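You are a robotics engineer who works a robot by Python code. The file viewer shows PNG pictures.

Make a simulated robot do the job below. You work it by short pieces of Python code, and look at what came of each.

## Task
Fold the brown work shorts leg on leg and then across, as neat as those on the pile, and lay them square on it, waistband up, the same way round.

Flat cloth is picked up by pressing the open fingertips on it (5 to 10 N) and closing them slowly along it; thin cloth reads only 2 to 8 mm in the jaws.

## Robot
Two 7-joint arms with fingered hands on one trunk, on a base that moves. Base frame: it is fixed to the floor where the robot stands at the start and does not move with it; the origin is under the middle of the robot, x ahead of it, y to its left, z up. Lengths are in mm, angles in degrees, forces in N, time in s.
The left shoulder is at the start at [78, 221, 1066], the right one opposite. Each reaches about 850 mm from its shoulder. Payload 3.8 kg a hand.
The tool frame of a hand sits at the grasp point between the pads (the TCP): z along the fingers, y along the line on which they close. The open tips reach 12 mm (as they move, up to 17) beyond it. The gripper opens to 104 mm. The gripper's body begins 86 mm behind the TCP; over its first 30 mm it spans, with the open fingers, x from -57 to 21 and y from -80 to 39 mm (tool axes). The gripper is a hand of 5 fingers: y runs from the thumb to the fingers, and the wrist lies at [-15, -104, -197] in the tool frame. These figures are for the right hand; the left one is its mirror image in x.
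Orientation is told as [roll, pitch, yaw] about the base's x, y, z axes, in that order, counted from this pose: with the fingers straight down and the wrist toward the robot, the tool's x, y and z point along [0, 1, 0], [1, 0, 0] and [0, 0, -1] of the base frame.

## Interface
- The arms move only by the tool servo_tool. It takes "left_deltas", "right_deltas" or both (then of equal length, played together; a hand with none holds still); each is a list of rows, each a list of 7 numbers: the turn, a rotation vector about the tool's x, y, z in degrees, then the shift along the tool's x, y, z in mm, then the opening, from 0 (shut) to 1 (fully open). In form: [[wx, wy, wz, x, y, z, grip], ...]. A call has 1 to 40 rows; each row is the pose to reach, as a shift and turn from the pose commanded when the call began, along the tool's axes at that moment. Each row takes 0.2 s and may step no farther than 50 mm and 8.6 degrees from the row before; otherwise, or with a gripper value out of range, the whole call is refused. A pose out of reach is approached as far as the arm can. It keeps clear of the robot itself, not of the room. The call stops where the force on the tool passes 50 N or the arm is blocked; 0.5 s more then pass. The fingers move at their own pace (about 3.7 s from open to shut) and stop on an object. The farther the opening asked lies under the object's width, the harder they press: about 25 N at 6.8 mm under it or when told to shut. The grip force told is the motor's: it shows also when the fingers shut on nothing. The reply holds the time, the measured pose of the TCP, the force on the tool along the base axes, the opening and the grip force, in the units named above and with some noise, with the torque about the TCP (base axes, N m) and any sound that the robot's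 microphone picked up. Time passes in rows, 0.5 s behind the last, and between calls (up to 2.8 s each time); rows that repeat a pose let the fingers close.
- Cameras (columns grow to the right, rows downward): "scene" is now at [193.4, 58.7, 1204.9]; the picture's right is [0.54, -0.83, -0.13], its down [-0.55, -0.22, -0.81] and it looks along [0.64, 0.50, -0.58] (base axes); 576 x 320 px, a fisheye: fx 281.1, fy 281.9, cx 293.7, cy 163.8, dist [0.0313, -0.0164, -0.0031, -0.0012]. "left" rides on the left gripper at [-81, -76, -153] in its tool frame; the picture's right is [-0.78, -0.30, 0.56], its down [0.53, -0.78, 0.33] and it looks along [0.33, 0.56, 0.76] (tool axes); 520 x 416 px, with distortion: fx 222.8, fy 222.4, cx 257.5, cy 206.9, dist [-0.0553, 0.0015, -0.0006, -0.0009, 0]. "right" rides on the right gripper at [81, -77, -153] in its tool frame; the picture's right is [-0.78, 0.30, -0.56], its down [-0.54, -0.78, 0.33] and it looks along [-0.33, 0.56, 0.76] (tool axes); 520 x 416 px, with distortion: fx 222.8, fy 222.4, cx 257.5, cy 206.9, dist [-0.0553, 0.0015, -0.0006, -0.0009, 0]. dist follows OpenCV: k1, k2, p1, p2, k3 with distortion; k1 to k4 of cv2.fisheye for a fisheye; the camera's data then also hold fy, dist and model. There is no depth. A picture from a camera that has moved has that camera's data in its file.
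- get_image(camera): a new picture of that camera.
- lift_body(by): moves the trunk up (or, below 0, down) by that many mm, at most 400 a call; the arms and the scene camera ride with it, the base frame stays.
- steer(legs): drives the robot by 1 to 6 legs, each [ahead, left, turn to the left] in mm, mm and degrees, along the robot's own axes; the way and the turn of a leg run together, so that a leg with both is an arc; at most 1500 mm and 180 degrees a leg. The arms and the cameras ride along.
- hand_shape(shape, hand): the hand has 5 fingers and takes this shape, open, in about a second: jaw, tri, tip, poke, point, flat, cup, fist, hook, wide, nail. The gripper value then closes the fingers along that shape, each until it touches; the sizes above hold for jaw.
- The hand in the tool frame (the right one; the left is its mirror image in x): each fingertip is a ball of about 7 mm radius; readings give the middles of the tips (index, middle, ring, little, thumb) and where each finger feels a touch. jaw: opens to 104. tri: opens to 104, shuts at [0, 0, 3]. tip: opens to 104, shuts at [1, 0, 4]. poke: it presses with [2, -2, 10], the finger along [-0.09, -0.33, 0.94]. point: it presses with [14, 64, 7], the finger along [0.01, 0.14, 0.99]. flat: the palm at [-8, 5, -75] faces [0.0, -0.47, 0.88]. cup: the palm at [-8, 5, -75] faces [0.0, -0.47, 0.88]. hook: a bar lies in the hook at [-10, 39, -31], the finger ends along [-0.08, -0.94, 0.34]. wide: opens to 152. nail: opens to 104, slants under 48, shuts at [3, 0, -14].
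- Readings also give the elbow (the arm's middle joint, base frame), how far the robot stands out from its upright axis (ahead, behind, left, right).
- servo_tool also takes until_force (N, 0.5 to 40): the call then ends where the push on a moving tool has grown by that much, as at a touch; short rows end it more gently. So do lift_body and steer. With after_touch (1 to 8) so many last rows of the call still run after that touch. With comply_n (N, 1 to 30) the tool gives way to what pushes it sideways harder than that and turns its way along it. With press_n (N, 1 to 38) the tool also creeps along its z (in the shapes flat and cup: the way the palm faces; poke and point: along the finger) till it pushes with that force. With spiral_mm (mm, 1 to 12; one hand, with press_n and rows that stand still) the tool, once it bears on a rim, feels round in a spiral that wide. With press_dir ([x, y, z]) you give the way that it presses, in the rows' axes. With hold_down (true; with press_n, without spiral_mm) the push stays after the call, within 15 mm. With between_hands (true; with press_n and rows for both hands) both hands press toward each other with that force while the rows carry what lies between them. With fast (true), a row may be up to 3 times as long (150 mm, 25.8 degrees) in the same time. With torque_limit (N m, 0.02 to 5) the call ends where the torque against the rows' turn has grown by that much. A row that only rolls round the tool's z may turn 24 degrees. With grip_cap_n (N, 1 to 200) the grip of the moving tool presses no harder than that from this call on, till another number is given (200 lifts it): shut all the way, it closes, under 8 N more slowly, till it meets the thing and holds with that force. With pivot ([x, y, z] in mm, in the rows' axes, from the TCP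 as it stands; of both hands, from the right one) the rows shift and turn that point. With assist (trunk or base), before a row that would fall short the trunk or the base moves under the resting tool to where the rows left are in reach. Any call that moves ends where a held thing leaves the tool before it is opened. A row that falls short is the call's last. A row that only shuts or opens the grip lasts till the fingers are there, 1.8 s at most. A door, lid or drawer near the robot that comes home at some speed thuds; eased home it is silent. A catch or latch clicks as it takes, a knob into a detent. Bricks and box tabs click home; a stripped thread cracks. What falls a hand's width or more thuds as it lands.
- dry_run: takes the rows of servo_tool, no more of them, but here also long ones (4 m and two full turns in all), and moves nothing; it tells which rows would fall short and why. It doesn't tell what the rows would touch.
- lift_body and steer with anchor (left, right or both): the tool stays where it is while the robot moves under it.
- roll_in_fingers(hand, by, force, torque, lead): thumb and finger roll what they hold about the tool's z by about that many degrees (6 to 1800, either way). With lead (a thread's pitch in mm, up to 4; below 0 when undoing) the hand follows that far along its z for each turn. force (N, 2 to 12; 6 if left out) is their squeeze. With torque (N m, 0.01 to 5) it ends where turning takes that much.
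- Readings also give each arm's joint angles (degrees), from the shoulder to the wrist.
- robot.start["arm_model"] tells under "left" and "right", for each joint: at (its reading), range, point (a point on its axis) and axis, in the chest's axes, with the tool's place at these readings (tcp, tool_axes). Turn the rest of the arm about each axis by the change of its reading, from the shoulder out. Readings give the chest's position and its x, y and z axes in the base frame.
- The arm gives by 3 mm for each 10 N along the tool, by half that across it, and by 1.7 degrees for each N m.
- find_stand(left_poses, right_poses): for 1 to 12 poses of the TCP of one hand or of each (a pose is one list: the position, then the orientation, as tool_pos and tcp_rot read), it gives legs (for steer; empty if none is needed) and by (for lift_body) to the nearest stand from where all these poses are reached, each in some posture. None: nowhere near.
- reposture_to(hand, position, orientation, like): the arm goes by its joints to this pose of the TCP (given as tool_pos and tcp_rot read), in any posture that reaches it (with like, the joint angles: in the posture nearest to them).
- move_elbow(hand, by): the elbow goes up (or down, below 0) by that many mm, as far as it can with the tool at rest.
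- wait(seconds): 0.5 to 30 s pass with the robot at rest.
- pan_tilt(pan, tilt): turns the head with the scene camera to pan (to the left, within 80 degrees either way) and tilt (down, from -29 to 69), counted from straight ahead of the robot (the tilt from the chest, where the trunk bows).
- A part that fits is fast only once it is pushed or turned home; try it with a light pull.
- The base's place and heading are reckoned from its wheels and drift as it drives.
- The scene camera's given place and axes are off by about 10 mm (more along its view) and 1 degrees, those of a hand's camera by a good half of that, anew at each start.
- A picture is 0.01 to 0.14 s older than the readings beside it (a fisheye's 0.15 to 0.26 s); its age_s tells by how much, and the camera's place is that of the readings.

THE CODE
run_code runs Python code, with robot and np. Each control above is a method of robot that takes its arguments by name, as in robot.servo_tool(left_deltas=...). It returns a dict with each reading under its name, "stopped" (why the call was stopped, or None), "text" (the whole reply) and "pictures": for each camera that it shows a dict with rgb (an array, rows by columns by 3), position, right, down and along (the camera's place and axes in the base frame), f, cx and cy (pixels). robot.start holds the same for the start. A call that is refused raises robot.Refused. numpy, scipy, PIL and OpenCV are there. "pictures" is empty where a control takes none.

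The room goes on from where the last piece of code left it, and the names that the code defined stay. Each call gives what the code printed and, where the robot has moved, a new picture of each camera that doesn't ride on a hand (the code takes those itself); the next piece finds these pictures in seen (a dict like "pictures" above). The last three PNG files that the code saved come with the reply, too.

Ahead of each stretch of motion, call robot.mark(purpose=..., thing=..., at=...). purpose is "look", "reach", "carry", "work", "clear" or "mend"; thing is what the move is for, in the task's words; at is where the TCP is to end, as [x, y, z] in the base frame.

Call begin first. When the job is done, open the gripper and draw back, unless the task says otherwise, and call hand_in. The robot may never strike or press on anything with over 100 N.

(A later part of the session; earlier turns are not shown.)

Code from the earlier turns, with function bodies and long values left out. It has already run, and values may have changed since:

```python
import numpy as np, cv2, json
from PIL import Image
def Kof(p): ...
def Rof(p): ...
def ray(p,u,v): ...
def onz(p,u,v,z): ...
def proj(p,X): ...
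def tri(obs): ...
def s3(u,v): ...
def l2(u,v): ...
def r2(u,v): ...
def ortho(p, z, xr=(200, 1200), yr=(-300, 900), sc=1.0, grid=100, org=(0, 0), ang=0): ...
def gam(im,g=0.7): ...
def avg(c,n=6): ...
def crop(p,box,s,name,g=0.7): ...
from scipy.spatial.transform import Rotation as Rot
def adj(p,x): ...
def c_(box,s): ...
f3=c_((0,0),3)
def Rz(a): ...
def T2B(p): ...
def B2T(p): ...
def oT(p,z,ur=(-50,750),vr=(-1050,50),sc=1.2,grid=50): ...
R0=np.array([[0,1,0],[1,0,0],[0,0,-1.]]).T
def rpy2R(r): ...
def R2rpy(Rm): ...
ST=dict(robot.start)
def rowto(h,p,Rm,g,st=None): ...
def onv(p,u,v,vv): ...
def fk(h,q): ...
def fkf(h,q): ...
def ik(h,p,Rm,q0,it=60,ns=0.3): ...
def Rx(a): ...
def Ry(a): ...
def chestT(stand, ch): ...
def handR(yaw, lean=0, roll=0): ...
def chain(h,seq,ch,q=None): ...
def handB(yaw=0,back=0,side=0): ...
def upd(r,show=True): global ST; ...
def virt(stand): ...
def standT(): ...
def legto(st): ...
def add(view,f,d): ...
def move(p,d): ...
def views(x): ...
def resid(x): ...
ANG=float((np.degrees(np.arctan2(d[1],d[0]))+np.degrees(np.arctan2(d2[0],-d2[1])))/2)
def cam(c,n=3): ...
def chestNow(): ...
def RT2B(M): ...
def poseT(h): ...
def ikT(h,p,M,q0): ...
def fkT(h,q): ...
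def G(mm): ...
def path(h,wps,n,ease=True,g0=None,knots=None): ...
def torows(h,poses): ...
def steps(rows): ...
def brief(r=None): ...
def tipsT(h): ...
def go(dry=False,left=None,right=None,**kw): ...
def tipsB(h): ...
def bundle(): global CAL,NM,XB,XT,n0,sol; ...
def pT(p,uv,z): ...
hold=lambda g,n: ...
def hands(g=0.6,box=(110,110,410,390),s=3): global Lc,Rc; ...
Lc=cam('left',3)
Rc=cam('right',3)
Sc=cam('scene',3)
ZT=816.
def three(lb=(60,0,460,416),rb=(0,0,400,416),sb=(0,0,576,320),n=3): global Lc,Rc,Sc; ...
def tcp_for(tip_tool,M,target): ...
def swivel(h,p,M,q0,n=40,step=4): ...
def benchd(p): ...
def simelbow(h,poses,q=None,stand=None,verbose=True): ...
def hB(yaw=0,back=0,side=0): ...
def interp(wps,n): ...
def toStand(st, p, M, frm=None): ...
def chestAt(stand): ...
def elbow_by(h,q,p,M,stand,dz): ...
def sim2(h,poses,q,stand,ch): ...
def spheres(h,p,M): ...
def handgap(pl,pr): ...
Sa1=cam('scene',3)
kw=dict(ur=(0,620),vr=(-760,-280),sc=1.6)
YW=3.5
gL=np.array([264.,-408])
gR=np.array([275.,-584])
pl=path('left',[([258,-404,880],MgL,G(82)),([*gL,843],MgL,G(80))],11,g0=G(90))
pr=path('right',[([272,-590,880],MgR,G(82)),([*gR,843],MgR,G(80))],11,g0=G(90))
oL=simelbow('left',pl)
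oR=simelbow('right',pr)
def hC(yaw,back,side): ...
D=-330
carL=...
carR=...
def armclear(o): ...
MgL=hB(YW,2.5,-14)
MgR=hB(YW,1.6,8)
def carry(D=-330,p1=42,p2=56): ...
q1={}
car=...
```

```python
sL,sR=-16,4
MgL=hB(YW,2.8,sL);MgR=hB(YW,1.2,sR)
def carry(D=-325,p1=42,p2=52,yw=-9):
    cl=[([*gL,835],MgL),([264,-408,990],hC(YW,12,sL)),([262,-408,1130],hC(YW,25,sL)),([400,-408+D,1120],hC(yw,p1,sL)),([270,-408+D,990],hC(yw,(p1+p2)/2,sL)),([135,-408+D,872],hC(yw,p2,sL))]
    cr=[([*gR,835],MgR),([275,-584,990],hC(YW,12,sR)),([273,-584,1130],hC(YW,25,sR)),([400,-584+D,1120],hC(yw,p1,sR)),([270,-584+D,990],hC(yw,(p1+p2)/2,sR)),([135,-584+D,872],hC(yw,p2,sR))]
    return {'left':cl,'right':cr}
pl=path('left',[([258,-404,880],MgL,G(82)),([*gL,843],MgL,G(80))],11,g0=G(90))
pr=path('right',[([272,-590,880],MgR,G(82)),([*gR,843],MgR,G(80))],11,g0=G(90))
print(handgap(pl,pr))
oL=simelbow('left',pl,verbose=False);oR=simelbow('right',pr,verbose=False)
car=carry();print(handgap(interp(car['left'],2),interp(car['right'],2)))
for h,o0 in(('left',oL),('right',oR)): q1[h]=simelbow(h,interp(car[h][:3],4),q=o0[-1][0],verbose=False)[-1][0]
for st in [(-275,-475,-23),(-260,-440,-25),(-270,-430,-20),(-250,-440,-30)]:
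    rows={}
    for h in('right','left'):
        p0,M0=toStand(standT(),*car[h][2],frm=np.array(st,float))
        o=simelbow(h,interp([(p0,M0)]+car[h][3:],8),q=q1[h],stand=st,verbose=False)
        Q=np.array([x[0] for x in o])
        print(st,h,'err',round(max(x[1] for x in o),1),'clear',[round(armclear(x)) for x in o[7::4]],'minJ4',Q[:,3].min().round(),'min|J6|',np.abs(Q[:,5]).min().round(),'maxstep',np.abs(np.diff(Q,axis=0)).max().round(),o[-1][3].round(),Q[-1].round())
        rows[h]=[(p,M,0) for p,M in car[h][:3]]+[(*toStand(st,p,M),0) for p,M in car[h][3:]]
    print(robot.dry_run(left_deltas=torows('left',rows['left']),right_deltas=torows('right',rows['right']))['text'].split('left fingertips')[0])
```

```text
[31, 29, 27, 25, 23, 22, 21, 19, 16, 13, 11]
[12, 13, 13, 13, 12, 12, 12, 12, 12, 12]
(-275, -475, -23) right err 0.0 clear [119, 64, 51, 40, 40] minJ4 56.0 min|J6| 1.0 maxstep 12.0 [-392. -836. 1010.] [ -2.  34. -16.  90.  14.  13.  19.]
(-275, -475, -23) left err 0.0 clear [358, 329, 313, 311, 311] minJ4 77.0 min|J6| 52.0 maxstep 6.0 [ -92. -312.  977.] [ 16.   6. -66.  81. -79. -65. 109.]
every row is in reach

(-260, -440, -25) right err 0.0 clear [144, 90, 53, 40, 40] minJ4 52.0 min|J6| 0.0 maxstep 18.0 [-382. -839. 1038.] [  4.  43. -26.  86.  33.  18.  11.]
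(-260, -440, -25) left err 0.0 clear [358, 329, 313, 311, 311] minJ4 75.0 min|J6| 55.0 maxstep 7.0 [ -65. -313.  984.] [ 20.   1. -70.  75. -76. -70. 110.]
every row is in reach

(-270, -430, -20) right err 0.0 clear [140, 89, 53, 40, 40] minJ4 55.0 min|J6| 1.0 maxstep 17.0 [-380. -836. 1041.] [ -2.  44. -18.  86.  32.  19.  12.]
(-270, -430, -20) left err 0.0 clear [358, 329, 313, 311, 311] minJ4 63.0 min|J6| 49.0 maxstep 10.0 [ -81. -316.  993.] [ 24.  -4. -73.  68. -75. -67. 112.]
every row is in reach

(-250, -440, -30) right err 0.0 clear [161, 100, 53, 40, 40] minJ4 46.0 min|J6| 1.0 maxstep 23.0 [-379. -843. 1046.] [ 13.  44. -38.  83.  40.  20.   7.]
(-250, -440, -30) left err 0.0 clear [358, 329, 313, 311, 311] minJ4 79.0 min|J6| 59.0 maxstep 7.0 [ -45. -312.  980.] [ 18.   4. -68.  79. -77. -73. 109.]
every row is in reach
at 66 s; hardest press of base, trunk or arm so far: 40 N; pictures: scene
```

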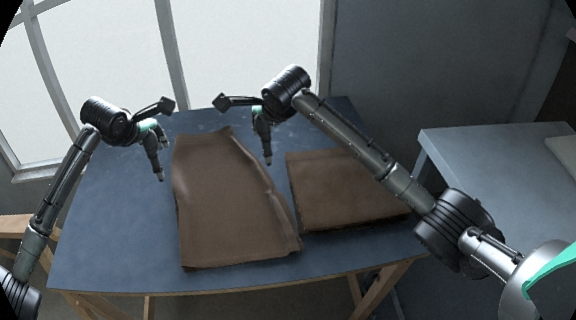

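```python
robot.mark(purpose='reach',thing='shorts at mid-length, for the fold across',at=[round(x) for x in T2B([*gL,836])])
pl=path('left',[([258,-404,880],MgL,G(82)),([*gL,845],MgL,G(80))],11,g0=G(90))
pr=path('right',[([272,-590,880],MgR,G(82)),([*gR,845],MgR,G(80))],11,g0=G(90))
go(left=pl,right=pr)
F0={h:np.array(ST[h+'_contact_force']) for h in('left','right')};T0={h:np.array(ST[h+'_ft_torque']) for h in('left','right')}
r=upd(robot.servo_tool(left_deltas=hold(G(80),9),right_deltas=hold(G(80),9),press_n=8),False);brief(r)
def bal():
    for h in('left','right'):
        p,M=poseT(h);F=Rz(-ANG)@(np.array(ST[h+'_contact_force'])-F0[h]);Tq=Rz(-ANG)@(np.array(ST[h+'_ft_torque'])-T0[h])
        print(h,'F',F.round(1),'Tq',Tq.round(2),'centre of push du,dv',round(-Tq[1]/max(F[2],.5)*1000),round(Tq[0]/max(F[2],.5)*1000));print(tipsT(h).round(1).tolist())
bal();hands(box=(80,100,440,400),s=2)
```

```text
stopped: None t 68.7
left T [ 264.  -407.7  845.1] z [ 0.07 -0.27 -0.96] y [1.   0.07 0.05] F [-0.1  0.3  0. ] gap 79.4 gf 9.3 q [ 35  29 -37  77  33 -48  34] elb [-166. -242. 1047.]
right T [ 274.7 -585.   845.7] z [ 0.02  0.07 -1.  ] y [1.   0.06 0.02] F [-0.5 -0.2  0.2] gap 79.0 gf 0.1 q [ 44   6 -47  64  11 -60  43] elb [ -95. -817. 1054.]
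   left_fingertips: [[-6.0, 45.0, 4.4], [11.4, 44.4, 3.7], [26.3, 42.0, 0.0], [42.5, 44.0, -13.3], [0.0, -42.7, 3.9]]
   right_fingertips: [[6.1, 47.4, 4.3], [-11.3, 46.4, 3.9], [-27.9, 48.2, 0.5], [-42.1, 49.3, -15.0], [0.0, -48.4, 3.0]]
   left joints allow a turn about the tool's z of: [70.0, -100.0]
   right joints allow a turn about the tool's z of: [60.0, -70.0]
   hardest press of base, trunk or arm so far: 40 N
   stops so far: 2
stopped: None t 71.1
left T [ 265.5 -411.3  831.7] z [ 0.07 -0.27 -0.96] y [1.   0.07 0.05] F [-0.2  2.4  7.9] gap 62.8 gf 0.7 q [ 35  27 -38  74  33 -46  33] elb [-163. -250. 1045.]
right T [ 275.2 -584.2  838.8] z [ 0.02  0.07 -1.  ] y [1.   0.06 0.02] F [ 0.3 -1.1  8.1] gap 81.8 gf 0.0 q [ 44   6 -47  62  11 -58  43] elb [ -95. -813. 1055.]
   left_mean force: [-0.48, 1.22, 3.6]
   left_fingertips: [[-5.3, 39.7, 3.2], [11.2, 35.3, 4.4], [26.5, 31.9, -0.4], [42.1, 33.9, -12.1], [-0.5, -39.9, 3.2]]
   right_mean force: [0.46, -0.52, 5.49]
   right_fingertips: [[6.1, 47.4, 4.3], [-11.3, 46.4, 3.9], [-27.0, 47.3, 0.6], [-42.0, 46.2, -13.5], [0.0, -48.4, 3.0]]
   left joints allow a turn about the tool's z of: [70.0, -90.0]
   right joints allow a turn about the tool's z of: [50.0, -70.0]
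   hardest press of base, trunk or arm so far: 40 N
   stops so far: 2
left F [-0.1  2.1  7.9] Tq [ 0.03  0.23 -0.05] centre of push du,dv -29 4
[[305.6, -414.3, 832.1], [300.4, -399.1, 826.2], [295.8, -383.4, 826.5], [296.1, -365.1, 833.7], [226.0, -415.5, 826.7]]
right F [ 0.8 -0.9  7.9] Tq [-0.05  0.23 -0.01] centre of push du,dv -29 -6
[[322.2, -574.9, 836.0], [322.3, -592.3, 835.2], [324.1, -608.1, 837.5], [323.7, -624.0, 850.6], [227.0, -587.0, 834.7]]
at 71 s; hardest press of base, trunk or arm so far: 40 N; pictures: scene, a.png
```

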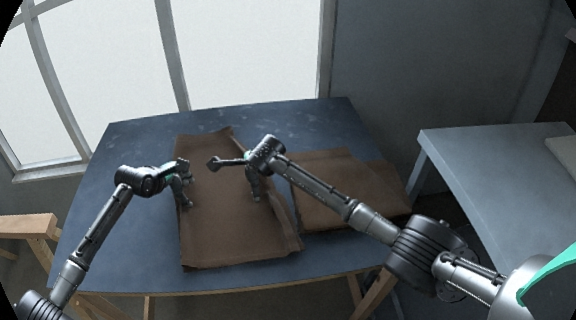

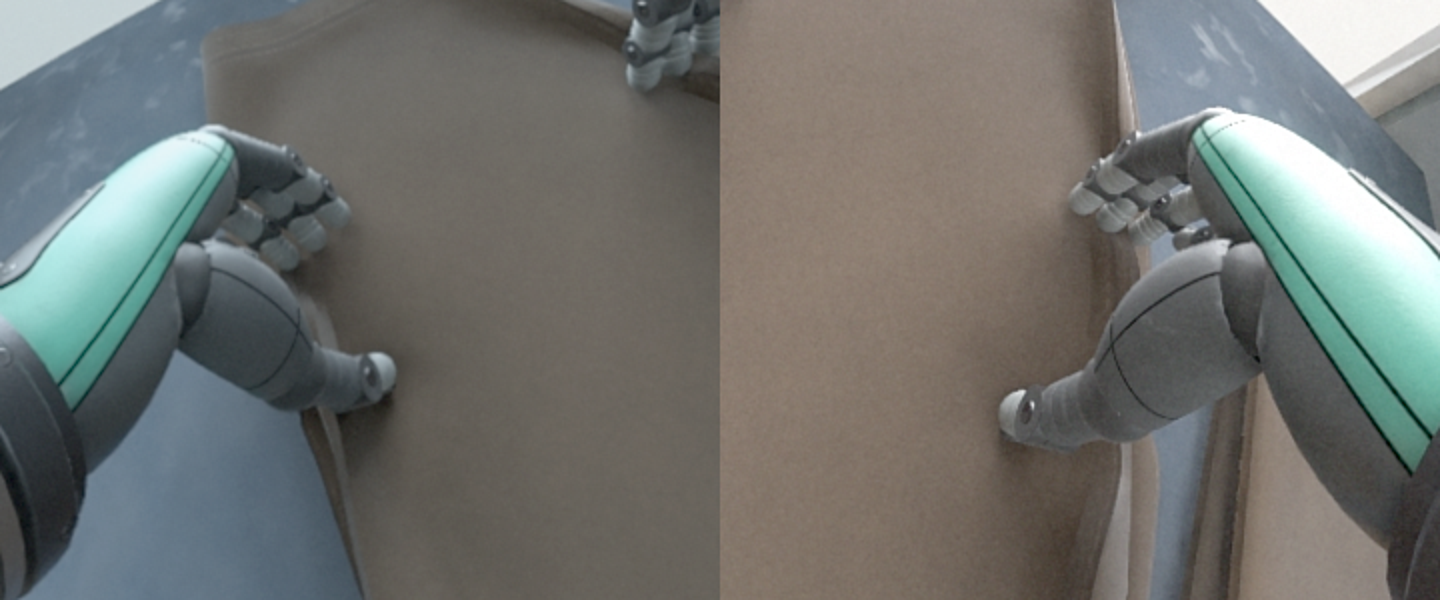

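```python
lr=[];rr=[]
pl0,Ml0=poseT('left');pr0,Mr0=poseT('right')
gl=[62,62]+list(np.linspace(58,4,16))+[0]*4; gr=[80,80]+list(np.linspace(75,4,16))+[0]*4
for i,(a,b) in enumerate(zip(gl,gr)):
    dl=np.interp(a,[20,36,50,62],[1.3,0.1,-0.6,-1.0]) if i>0 else -0.6
    dr=-1.2 if i>0 else -0.7
    lr.append([*map(float,Rot.from_matrix(Ml0.T@Ry(-dl)@Ml0).as_rotvec(degrees=True)),0,0,0,G(a)])
    rr.append([*map(float,Rot.from_matrix(Mr0.T@Ry(-dr)@Mr0).as_rotvec(degrees=True)),0,0,0,G(b)])
r=upd(robot.servo_tool(left_deltas=lr,right_deltas=rr,press_n=9),False);brief(r)
bal()
Lc=cam('left',3);Rc=cam('right',3);Sc=cam('scene',3)
crop(Lc,(120,60,460,400),4,'a.png',0.6);crop(Rc,(60,60,400,400),4,'b.png',0.55);crop(Sc,(120,100,360,290),6,'c.png',0.6)
```

```text
stopped: None t 76.2
left T [ 267.8 -413.4  830.2] z [ 0.1  -0.27 -0.96] y [0.99 0.07 0.08] F [2.3 1.1 9.9] gap 9.8 gf 24.6 q [ 34  27 -38  74  32 -44  33] elb [-166. -251. 1042.]
right T [ 276.5 -583.1  838.9] z [ 0.01  0.07 -1.  ] y [1.   0.06 0.02] F [ 2.  -0.1  9.2] gap 10.4 gf 25.4 q [ 45   5 -47  61  11 -58  42] elb [ -94. -811. 1056.]
   left_mean force: [1.62, 1.57, 9.54]
   left_fingertips: [[-7.0, 11.4, 4.0], [11.6, 12.5, 2.5], [27.0, 18.7, -0.9], [42.4, 10.9, -12.8], [-2.0, -1.6, -1.1]]
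   right_mean force: [2.19, 1.02, 9.56]
   right_fingertips: [[4.9, 13.5, 4.1], [-10.4, 13.1, 3.0], [-28.0, 8.1, -0.6], [-42.6, 9.1, -11.8], [1.8, -1.9, 0.6]]
   left joints allow a turn about the tool's z of: [70.0, -90.0]
   right joints allow a turn about the tool's z of: [50.0, -60.0]
   hardest press of base, trunk or arm so far: 40 N
   stops so far: 2
left F [2.4 0.8 9.9] Tq [ 0.11 -0.14 -0.06] centre of push du,dv 15 11
[[279.8, -420.4, 829.3], [279.9, -402.1, 825.6], [285.1, -385.9, 825.1], [275.4, -368.5, 831.6], [266.2, -415.1, 831.7]]
right F [2.5 0.1 9. ] Tq [ 0.02 -0.13  0.05] centre of push du,dv 14 2
[[289.8, -577.1, 835.4], [290.3, -592.4, 835.4], [286.4, -610.5, 837.7], [288.2, -625.8, 847.9], [274.5, -581.4, 838.4]]
at 76 s; hardest press of base, trunk or arm so far: 40 N; pictures: scene, a.png, b.png, c.png
```

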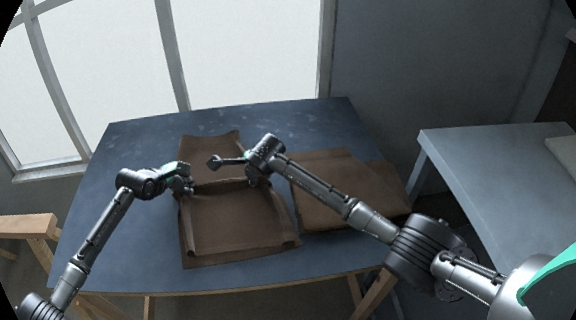

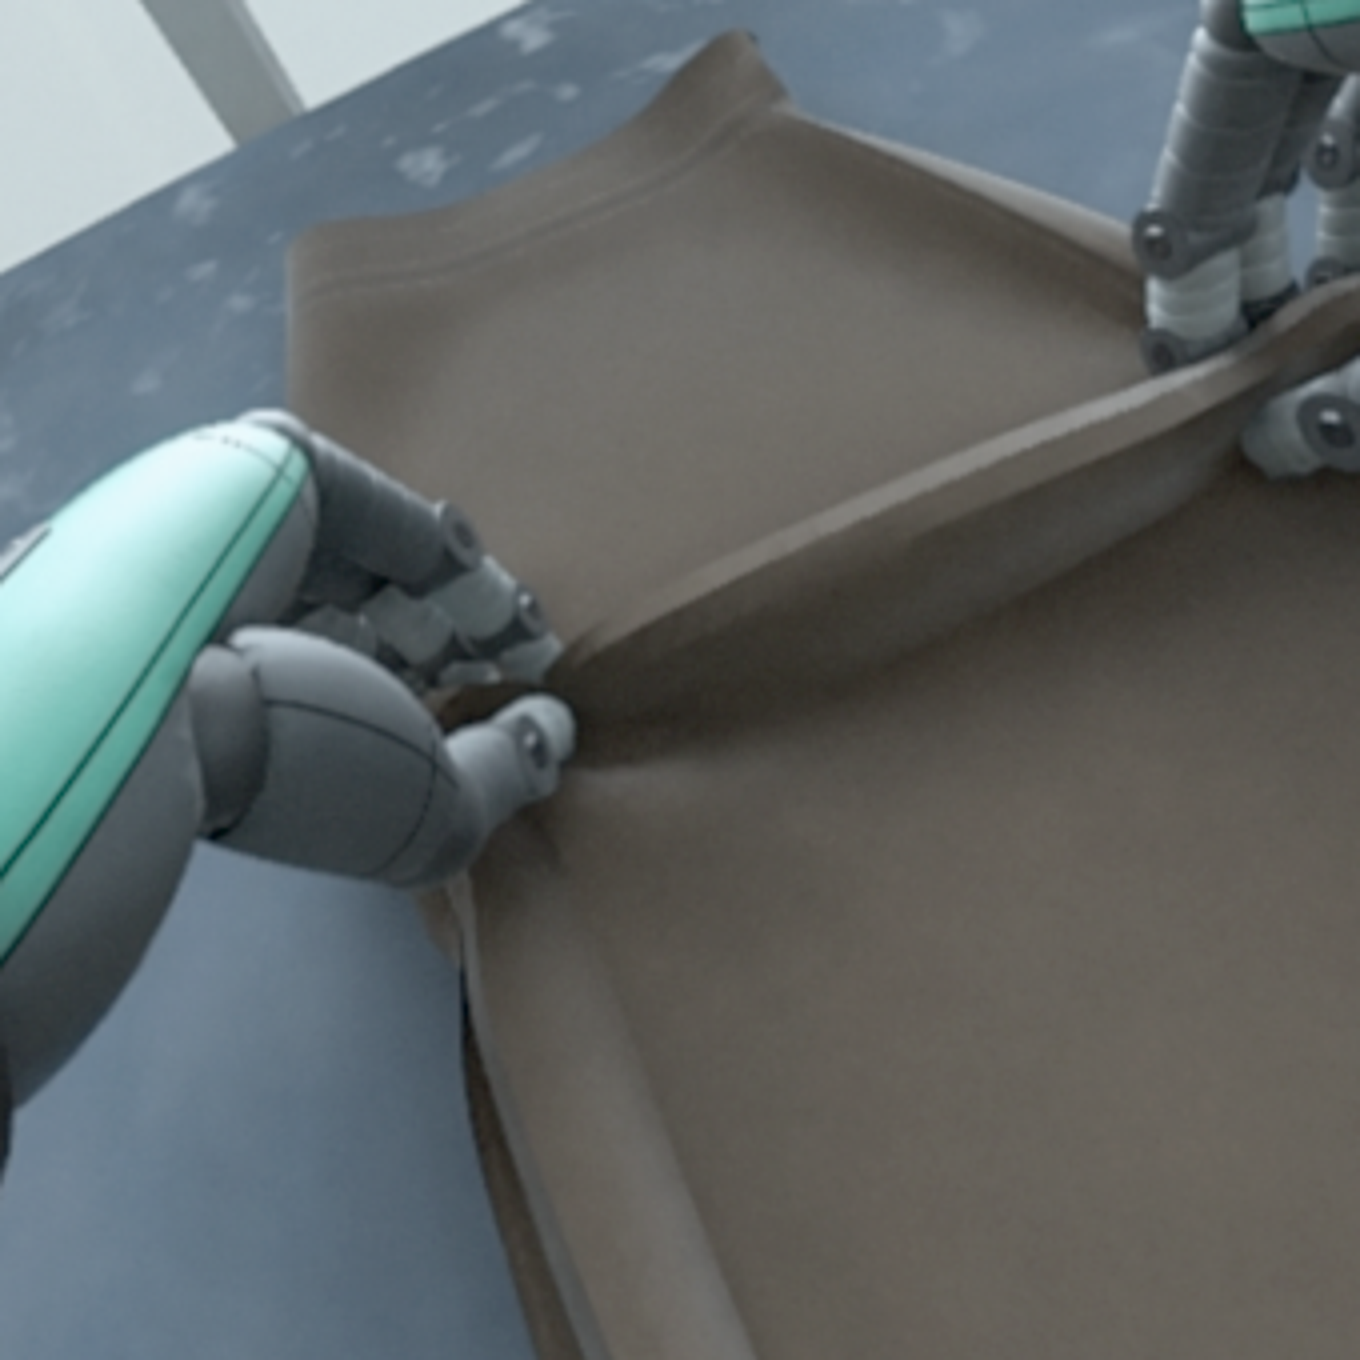

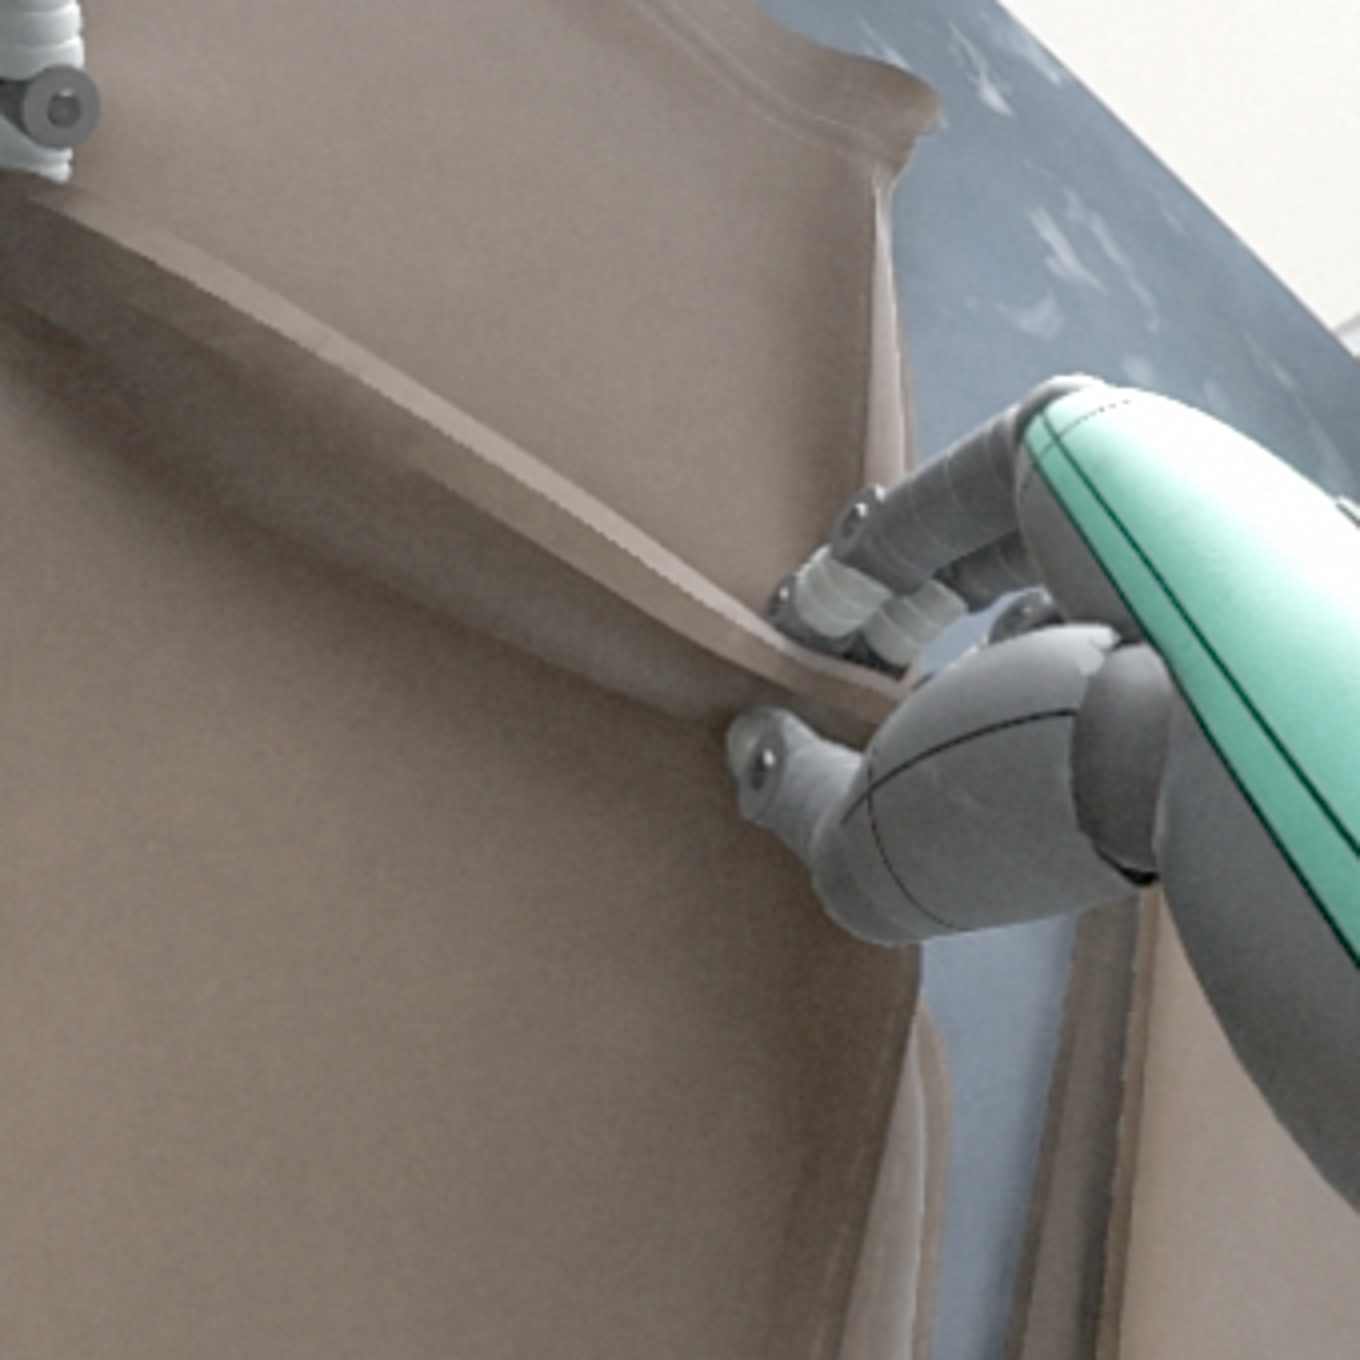

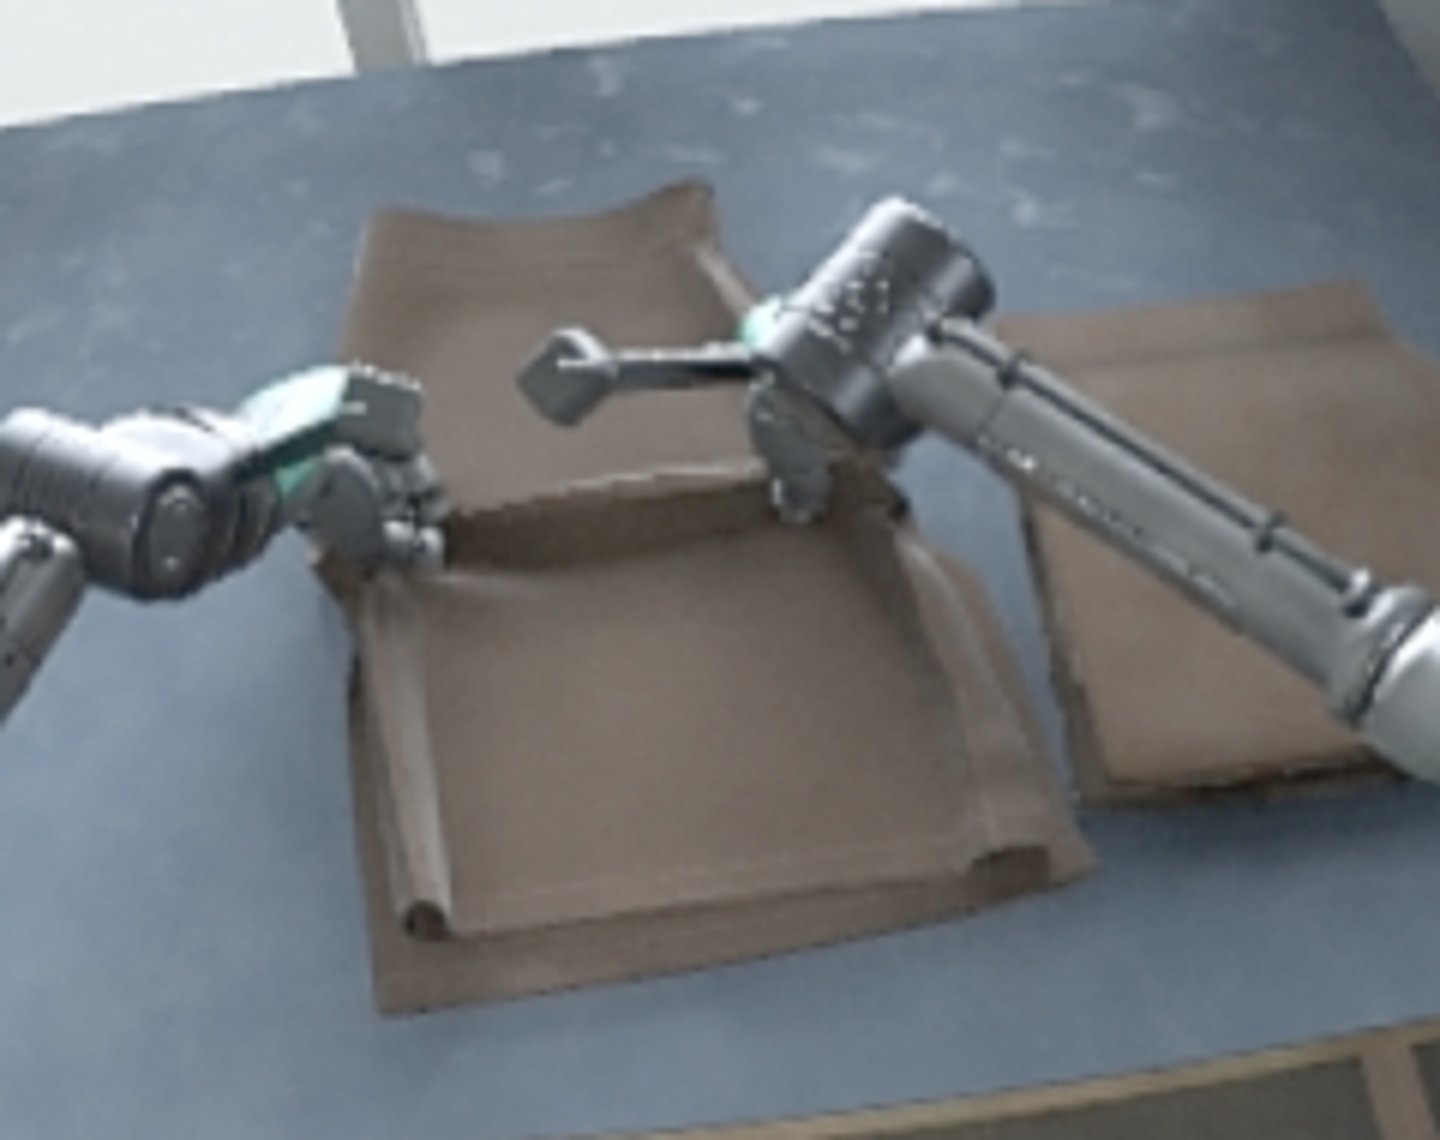

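```python
Image.fromarray(np.hstack([gam(oT(Sc,822,**kw)),gam(oT(Sc,832,**kw))])).save('a.png')
crop(Lc,(0,0,520,416),3,'b.png',0.55);crop(Rc,(0,0,520,416),3,'c.png',0.55)
```

```text
at 76 s; hardest press of base, trunk or arm so far: 40 N; pictures: a.png, b.png, c.png
```

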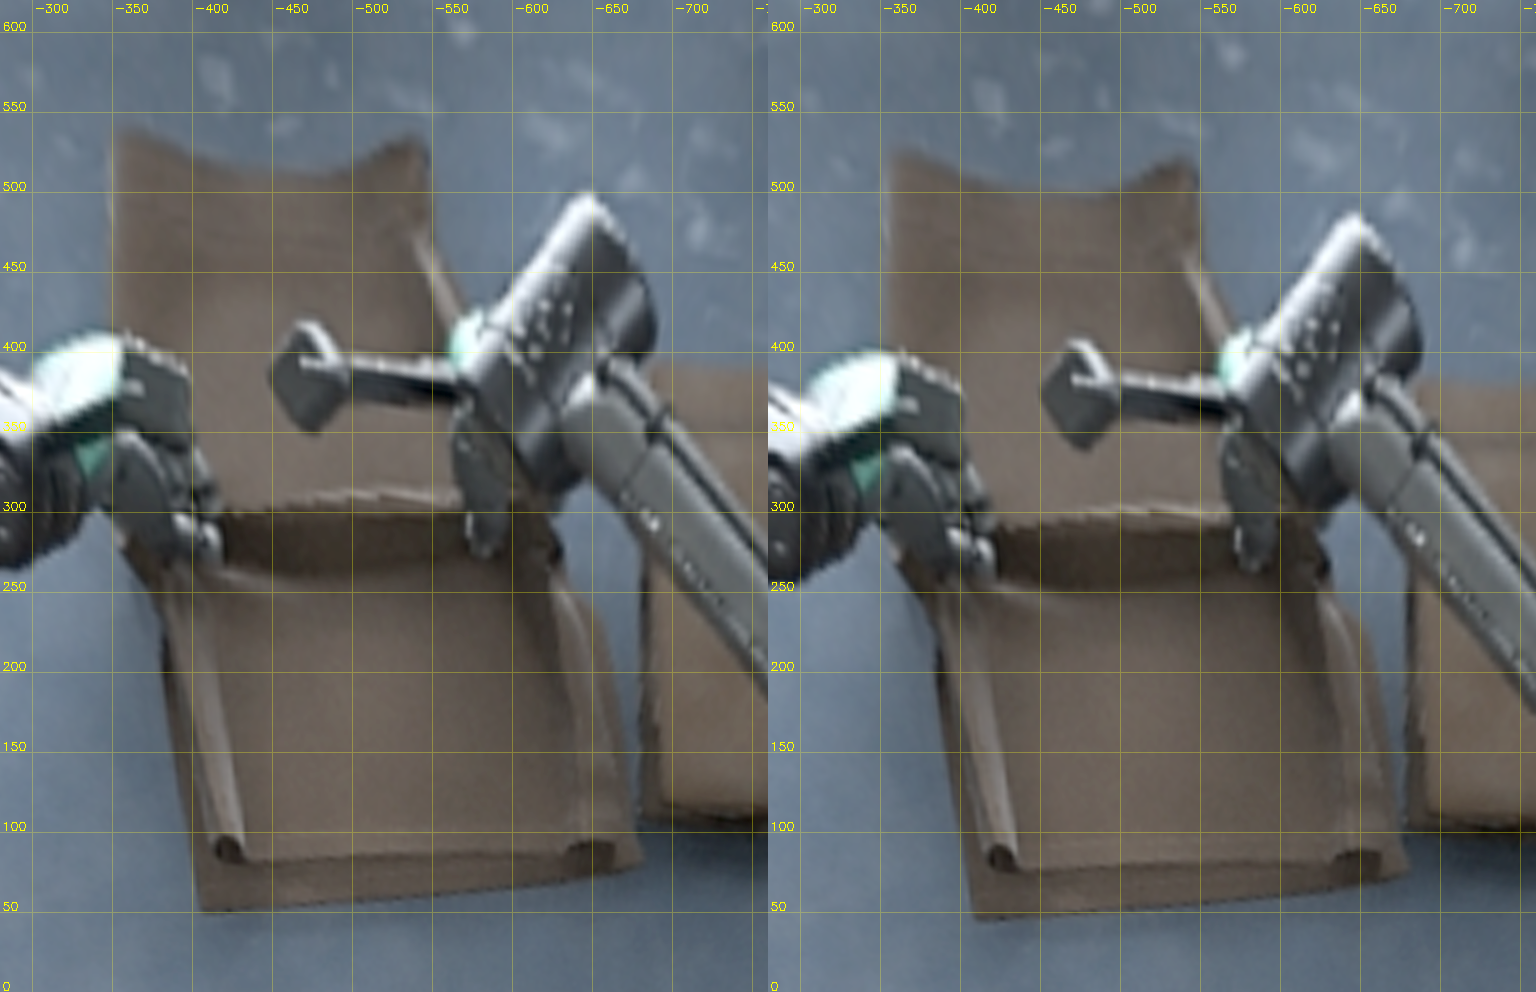

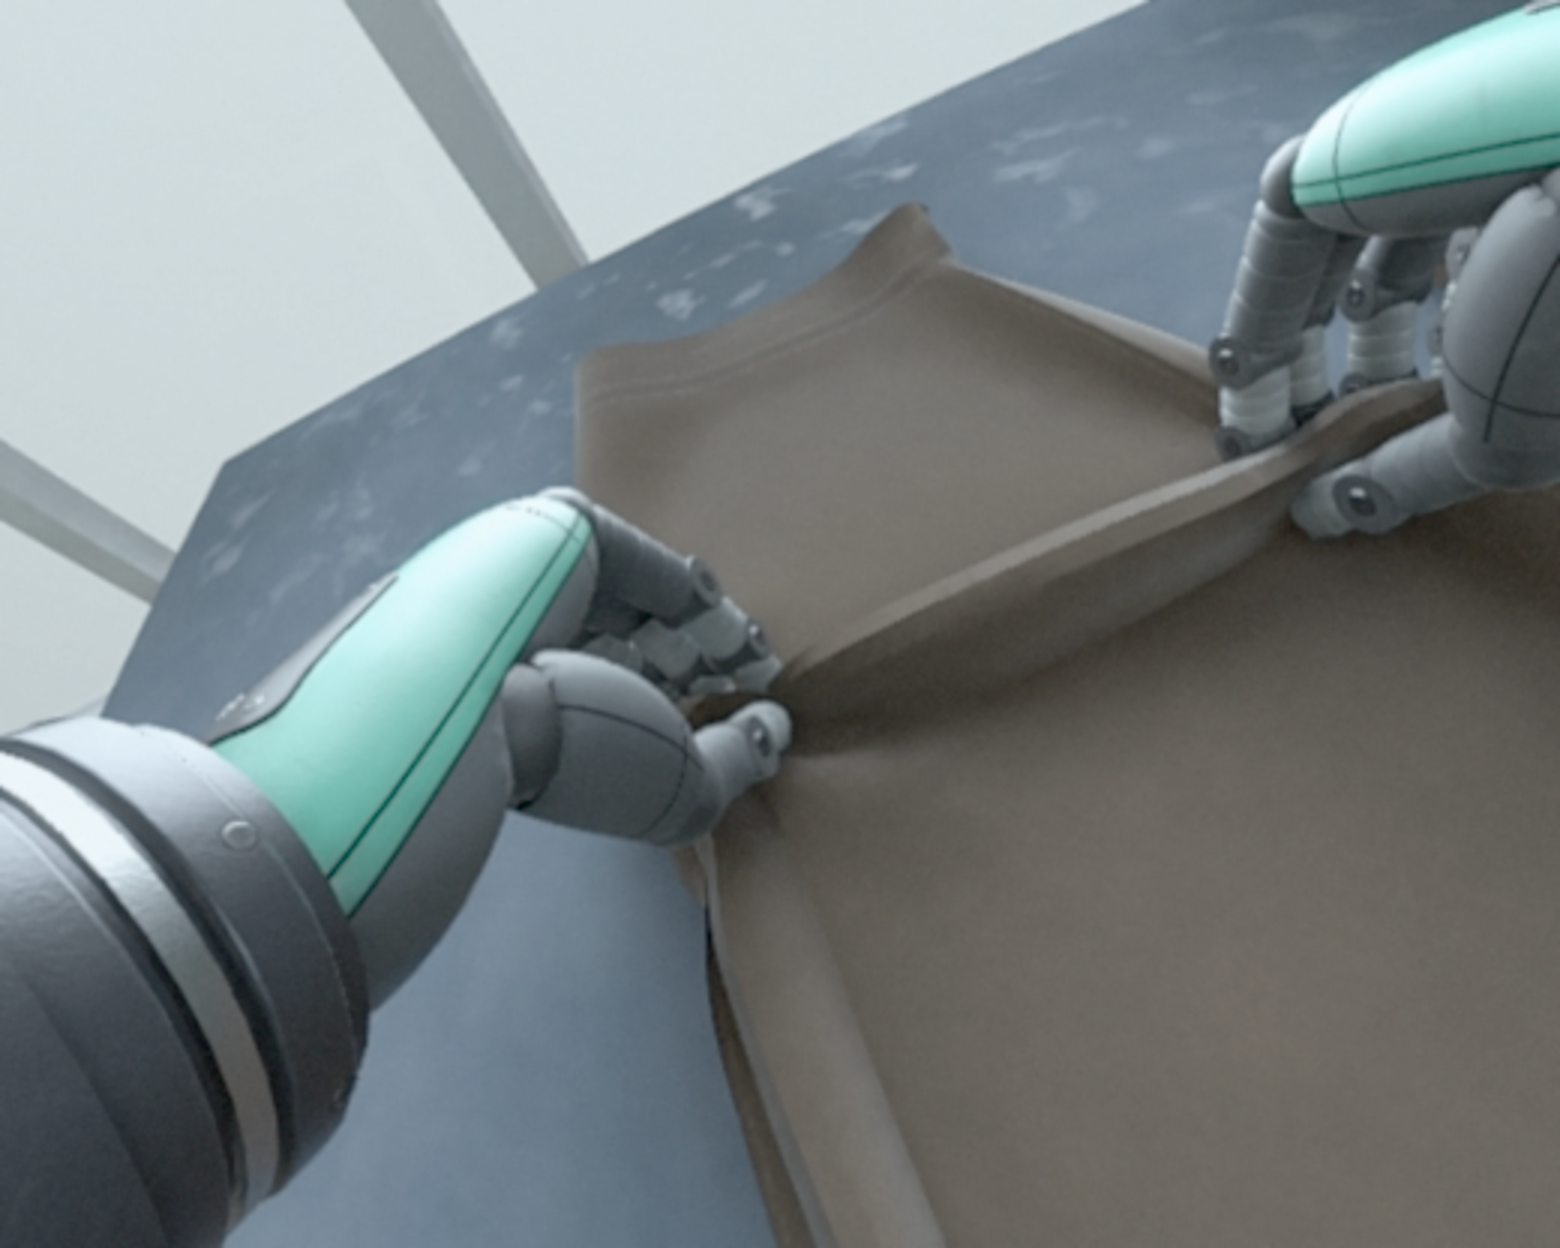

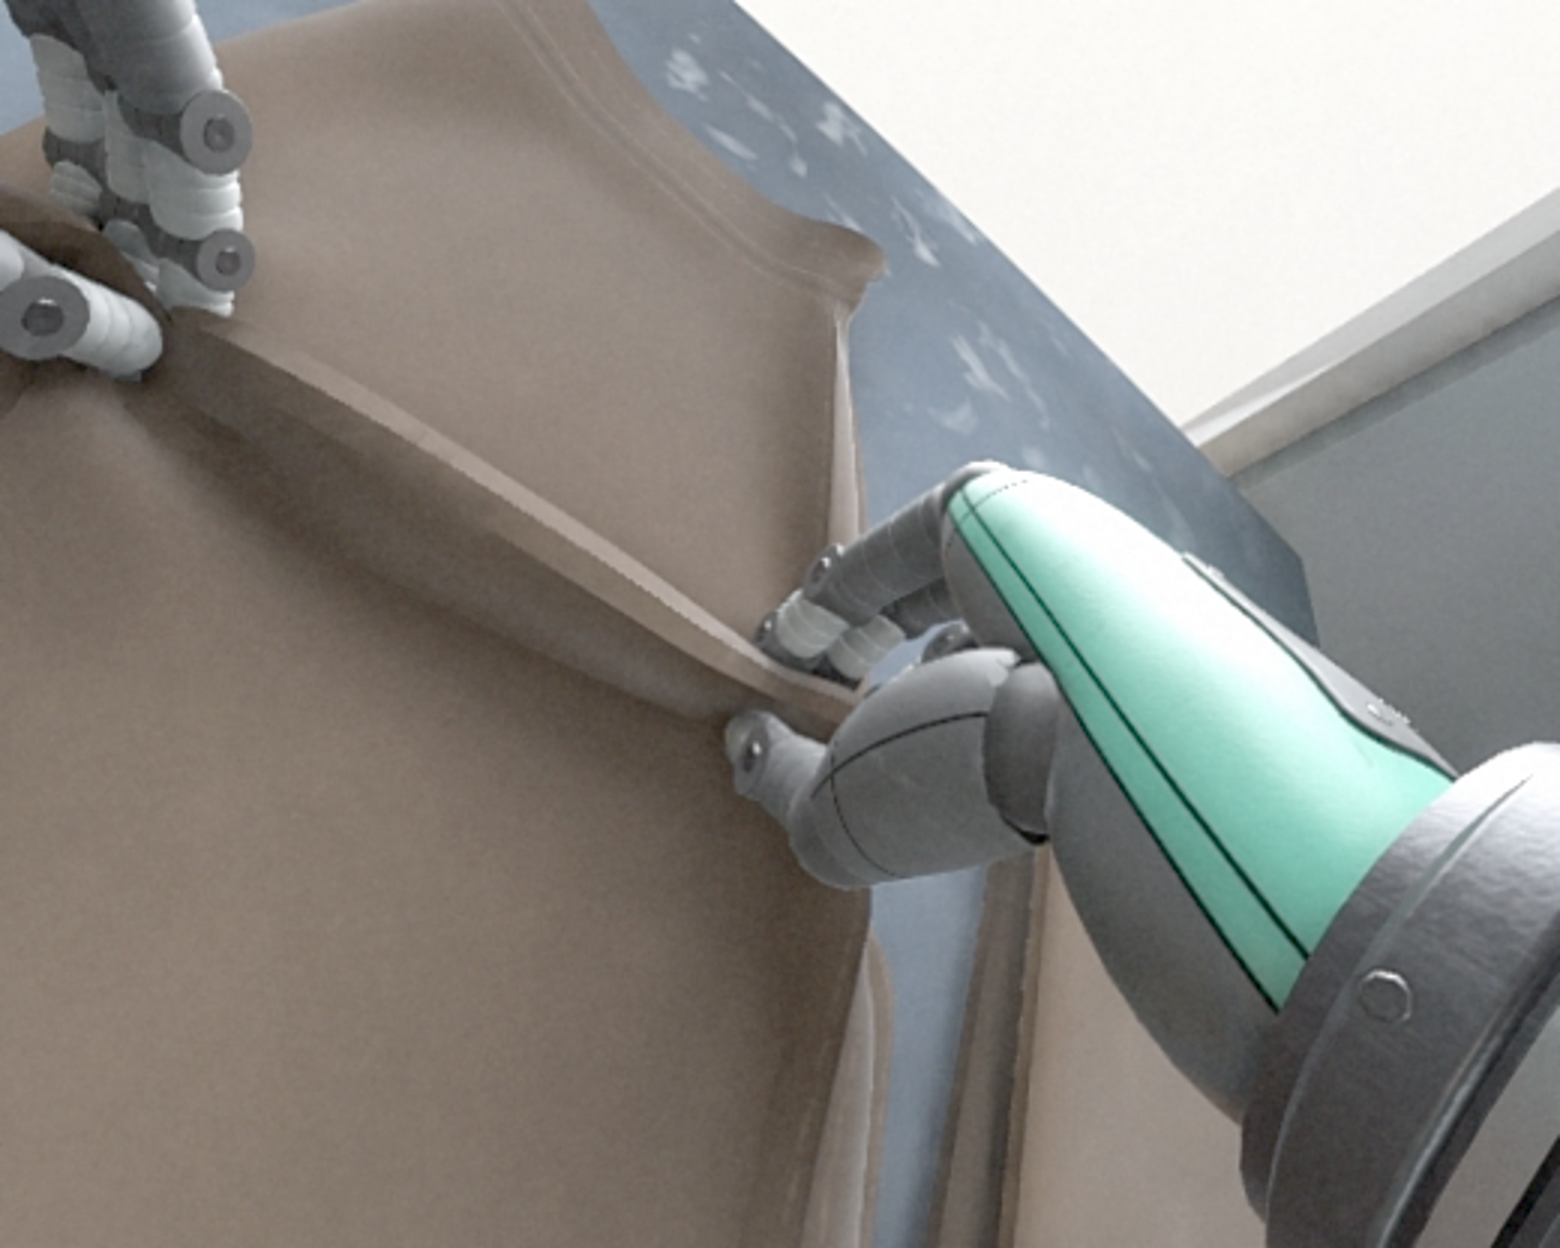

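```python
robot.mark(purpose='work',thing='fold the shorts across by lifting them at the fold line',at=[round(x) for x in T2B([267,-413,902])])
pl=path('left',[([267,-413,902],hC(YW,6,sL),0)],9,g0=0)
pr=path('right',[([276,-584,908],hC(YW,6,sR),0)],9,g0=0)
go(left=pl,right=pr)
Lc=cam('left',3);Rc=cam('right',3);Sc=cam('scene',3)
crop(Lc,(0,0,520,416),3,'a.png',0.55);crop(Rc,(0,0,520,416),3,'b.png',0.55);crop(Sc,(120,80,360,290),6,'c.png',0.6)
```

```text
stopped: None t 78.6
left T [ 265.8 -413.4  895.2] z [ 0.11 -0.27 -0.96] y [0.99 0.07 0.09] F [ 0.3 -0.5 -0.7] gap 7.2 gf 25.3 q [ 35  30 -35  85  32 -53  36] elb [-166. -233. 1052.]
right T [ 275.7 -584.9  901. ] z [ 0.08  0.07 -0.99] y [0.99 0.06 0.09] F [-0.5  0.5 -1.3] gap 7.1 gf 24.6 q [ 44   9 -46  74   9 -66  44] elb [ -95. -830. 1055.]
   left_fingertips: [[-4.3, 12.8, 4.1], [12.5, 11.4, 2.8], [27.2, 9.3, -1.0], [42.7, 8.0, -12.0], [-1.1, -1.4, -0.1]]
   right_fingertips: [[4.9, 15.2, 5.5], [-10.6, 10.4, 4.0], [-27.2, 6.3, 0.1], [-42.2, 6.5, -12.0], [1.8, -1.9, 0.6]]
   left joints allow a turn about the tool's z of: [90.0, -110.0]
   right joints allow a turn about the tool's z of: [70.0, -90.0]
   hardest press of base, trunk or arm so far: 40 N
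   stops so far: 2
at 79 s; hardest press of base, trunk or arm so far: 40 N; pictures: scene, a.png, b.png, c.png
```

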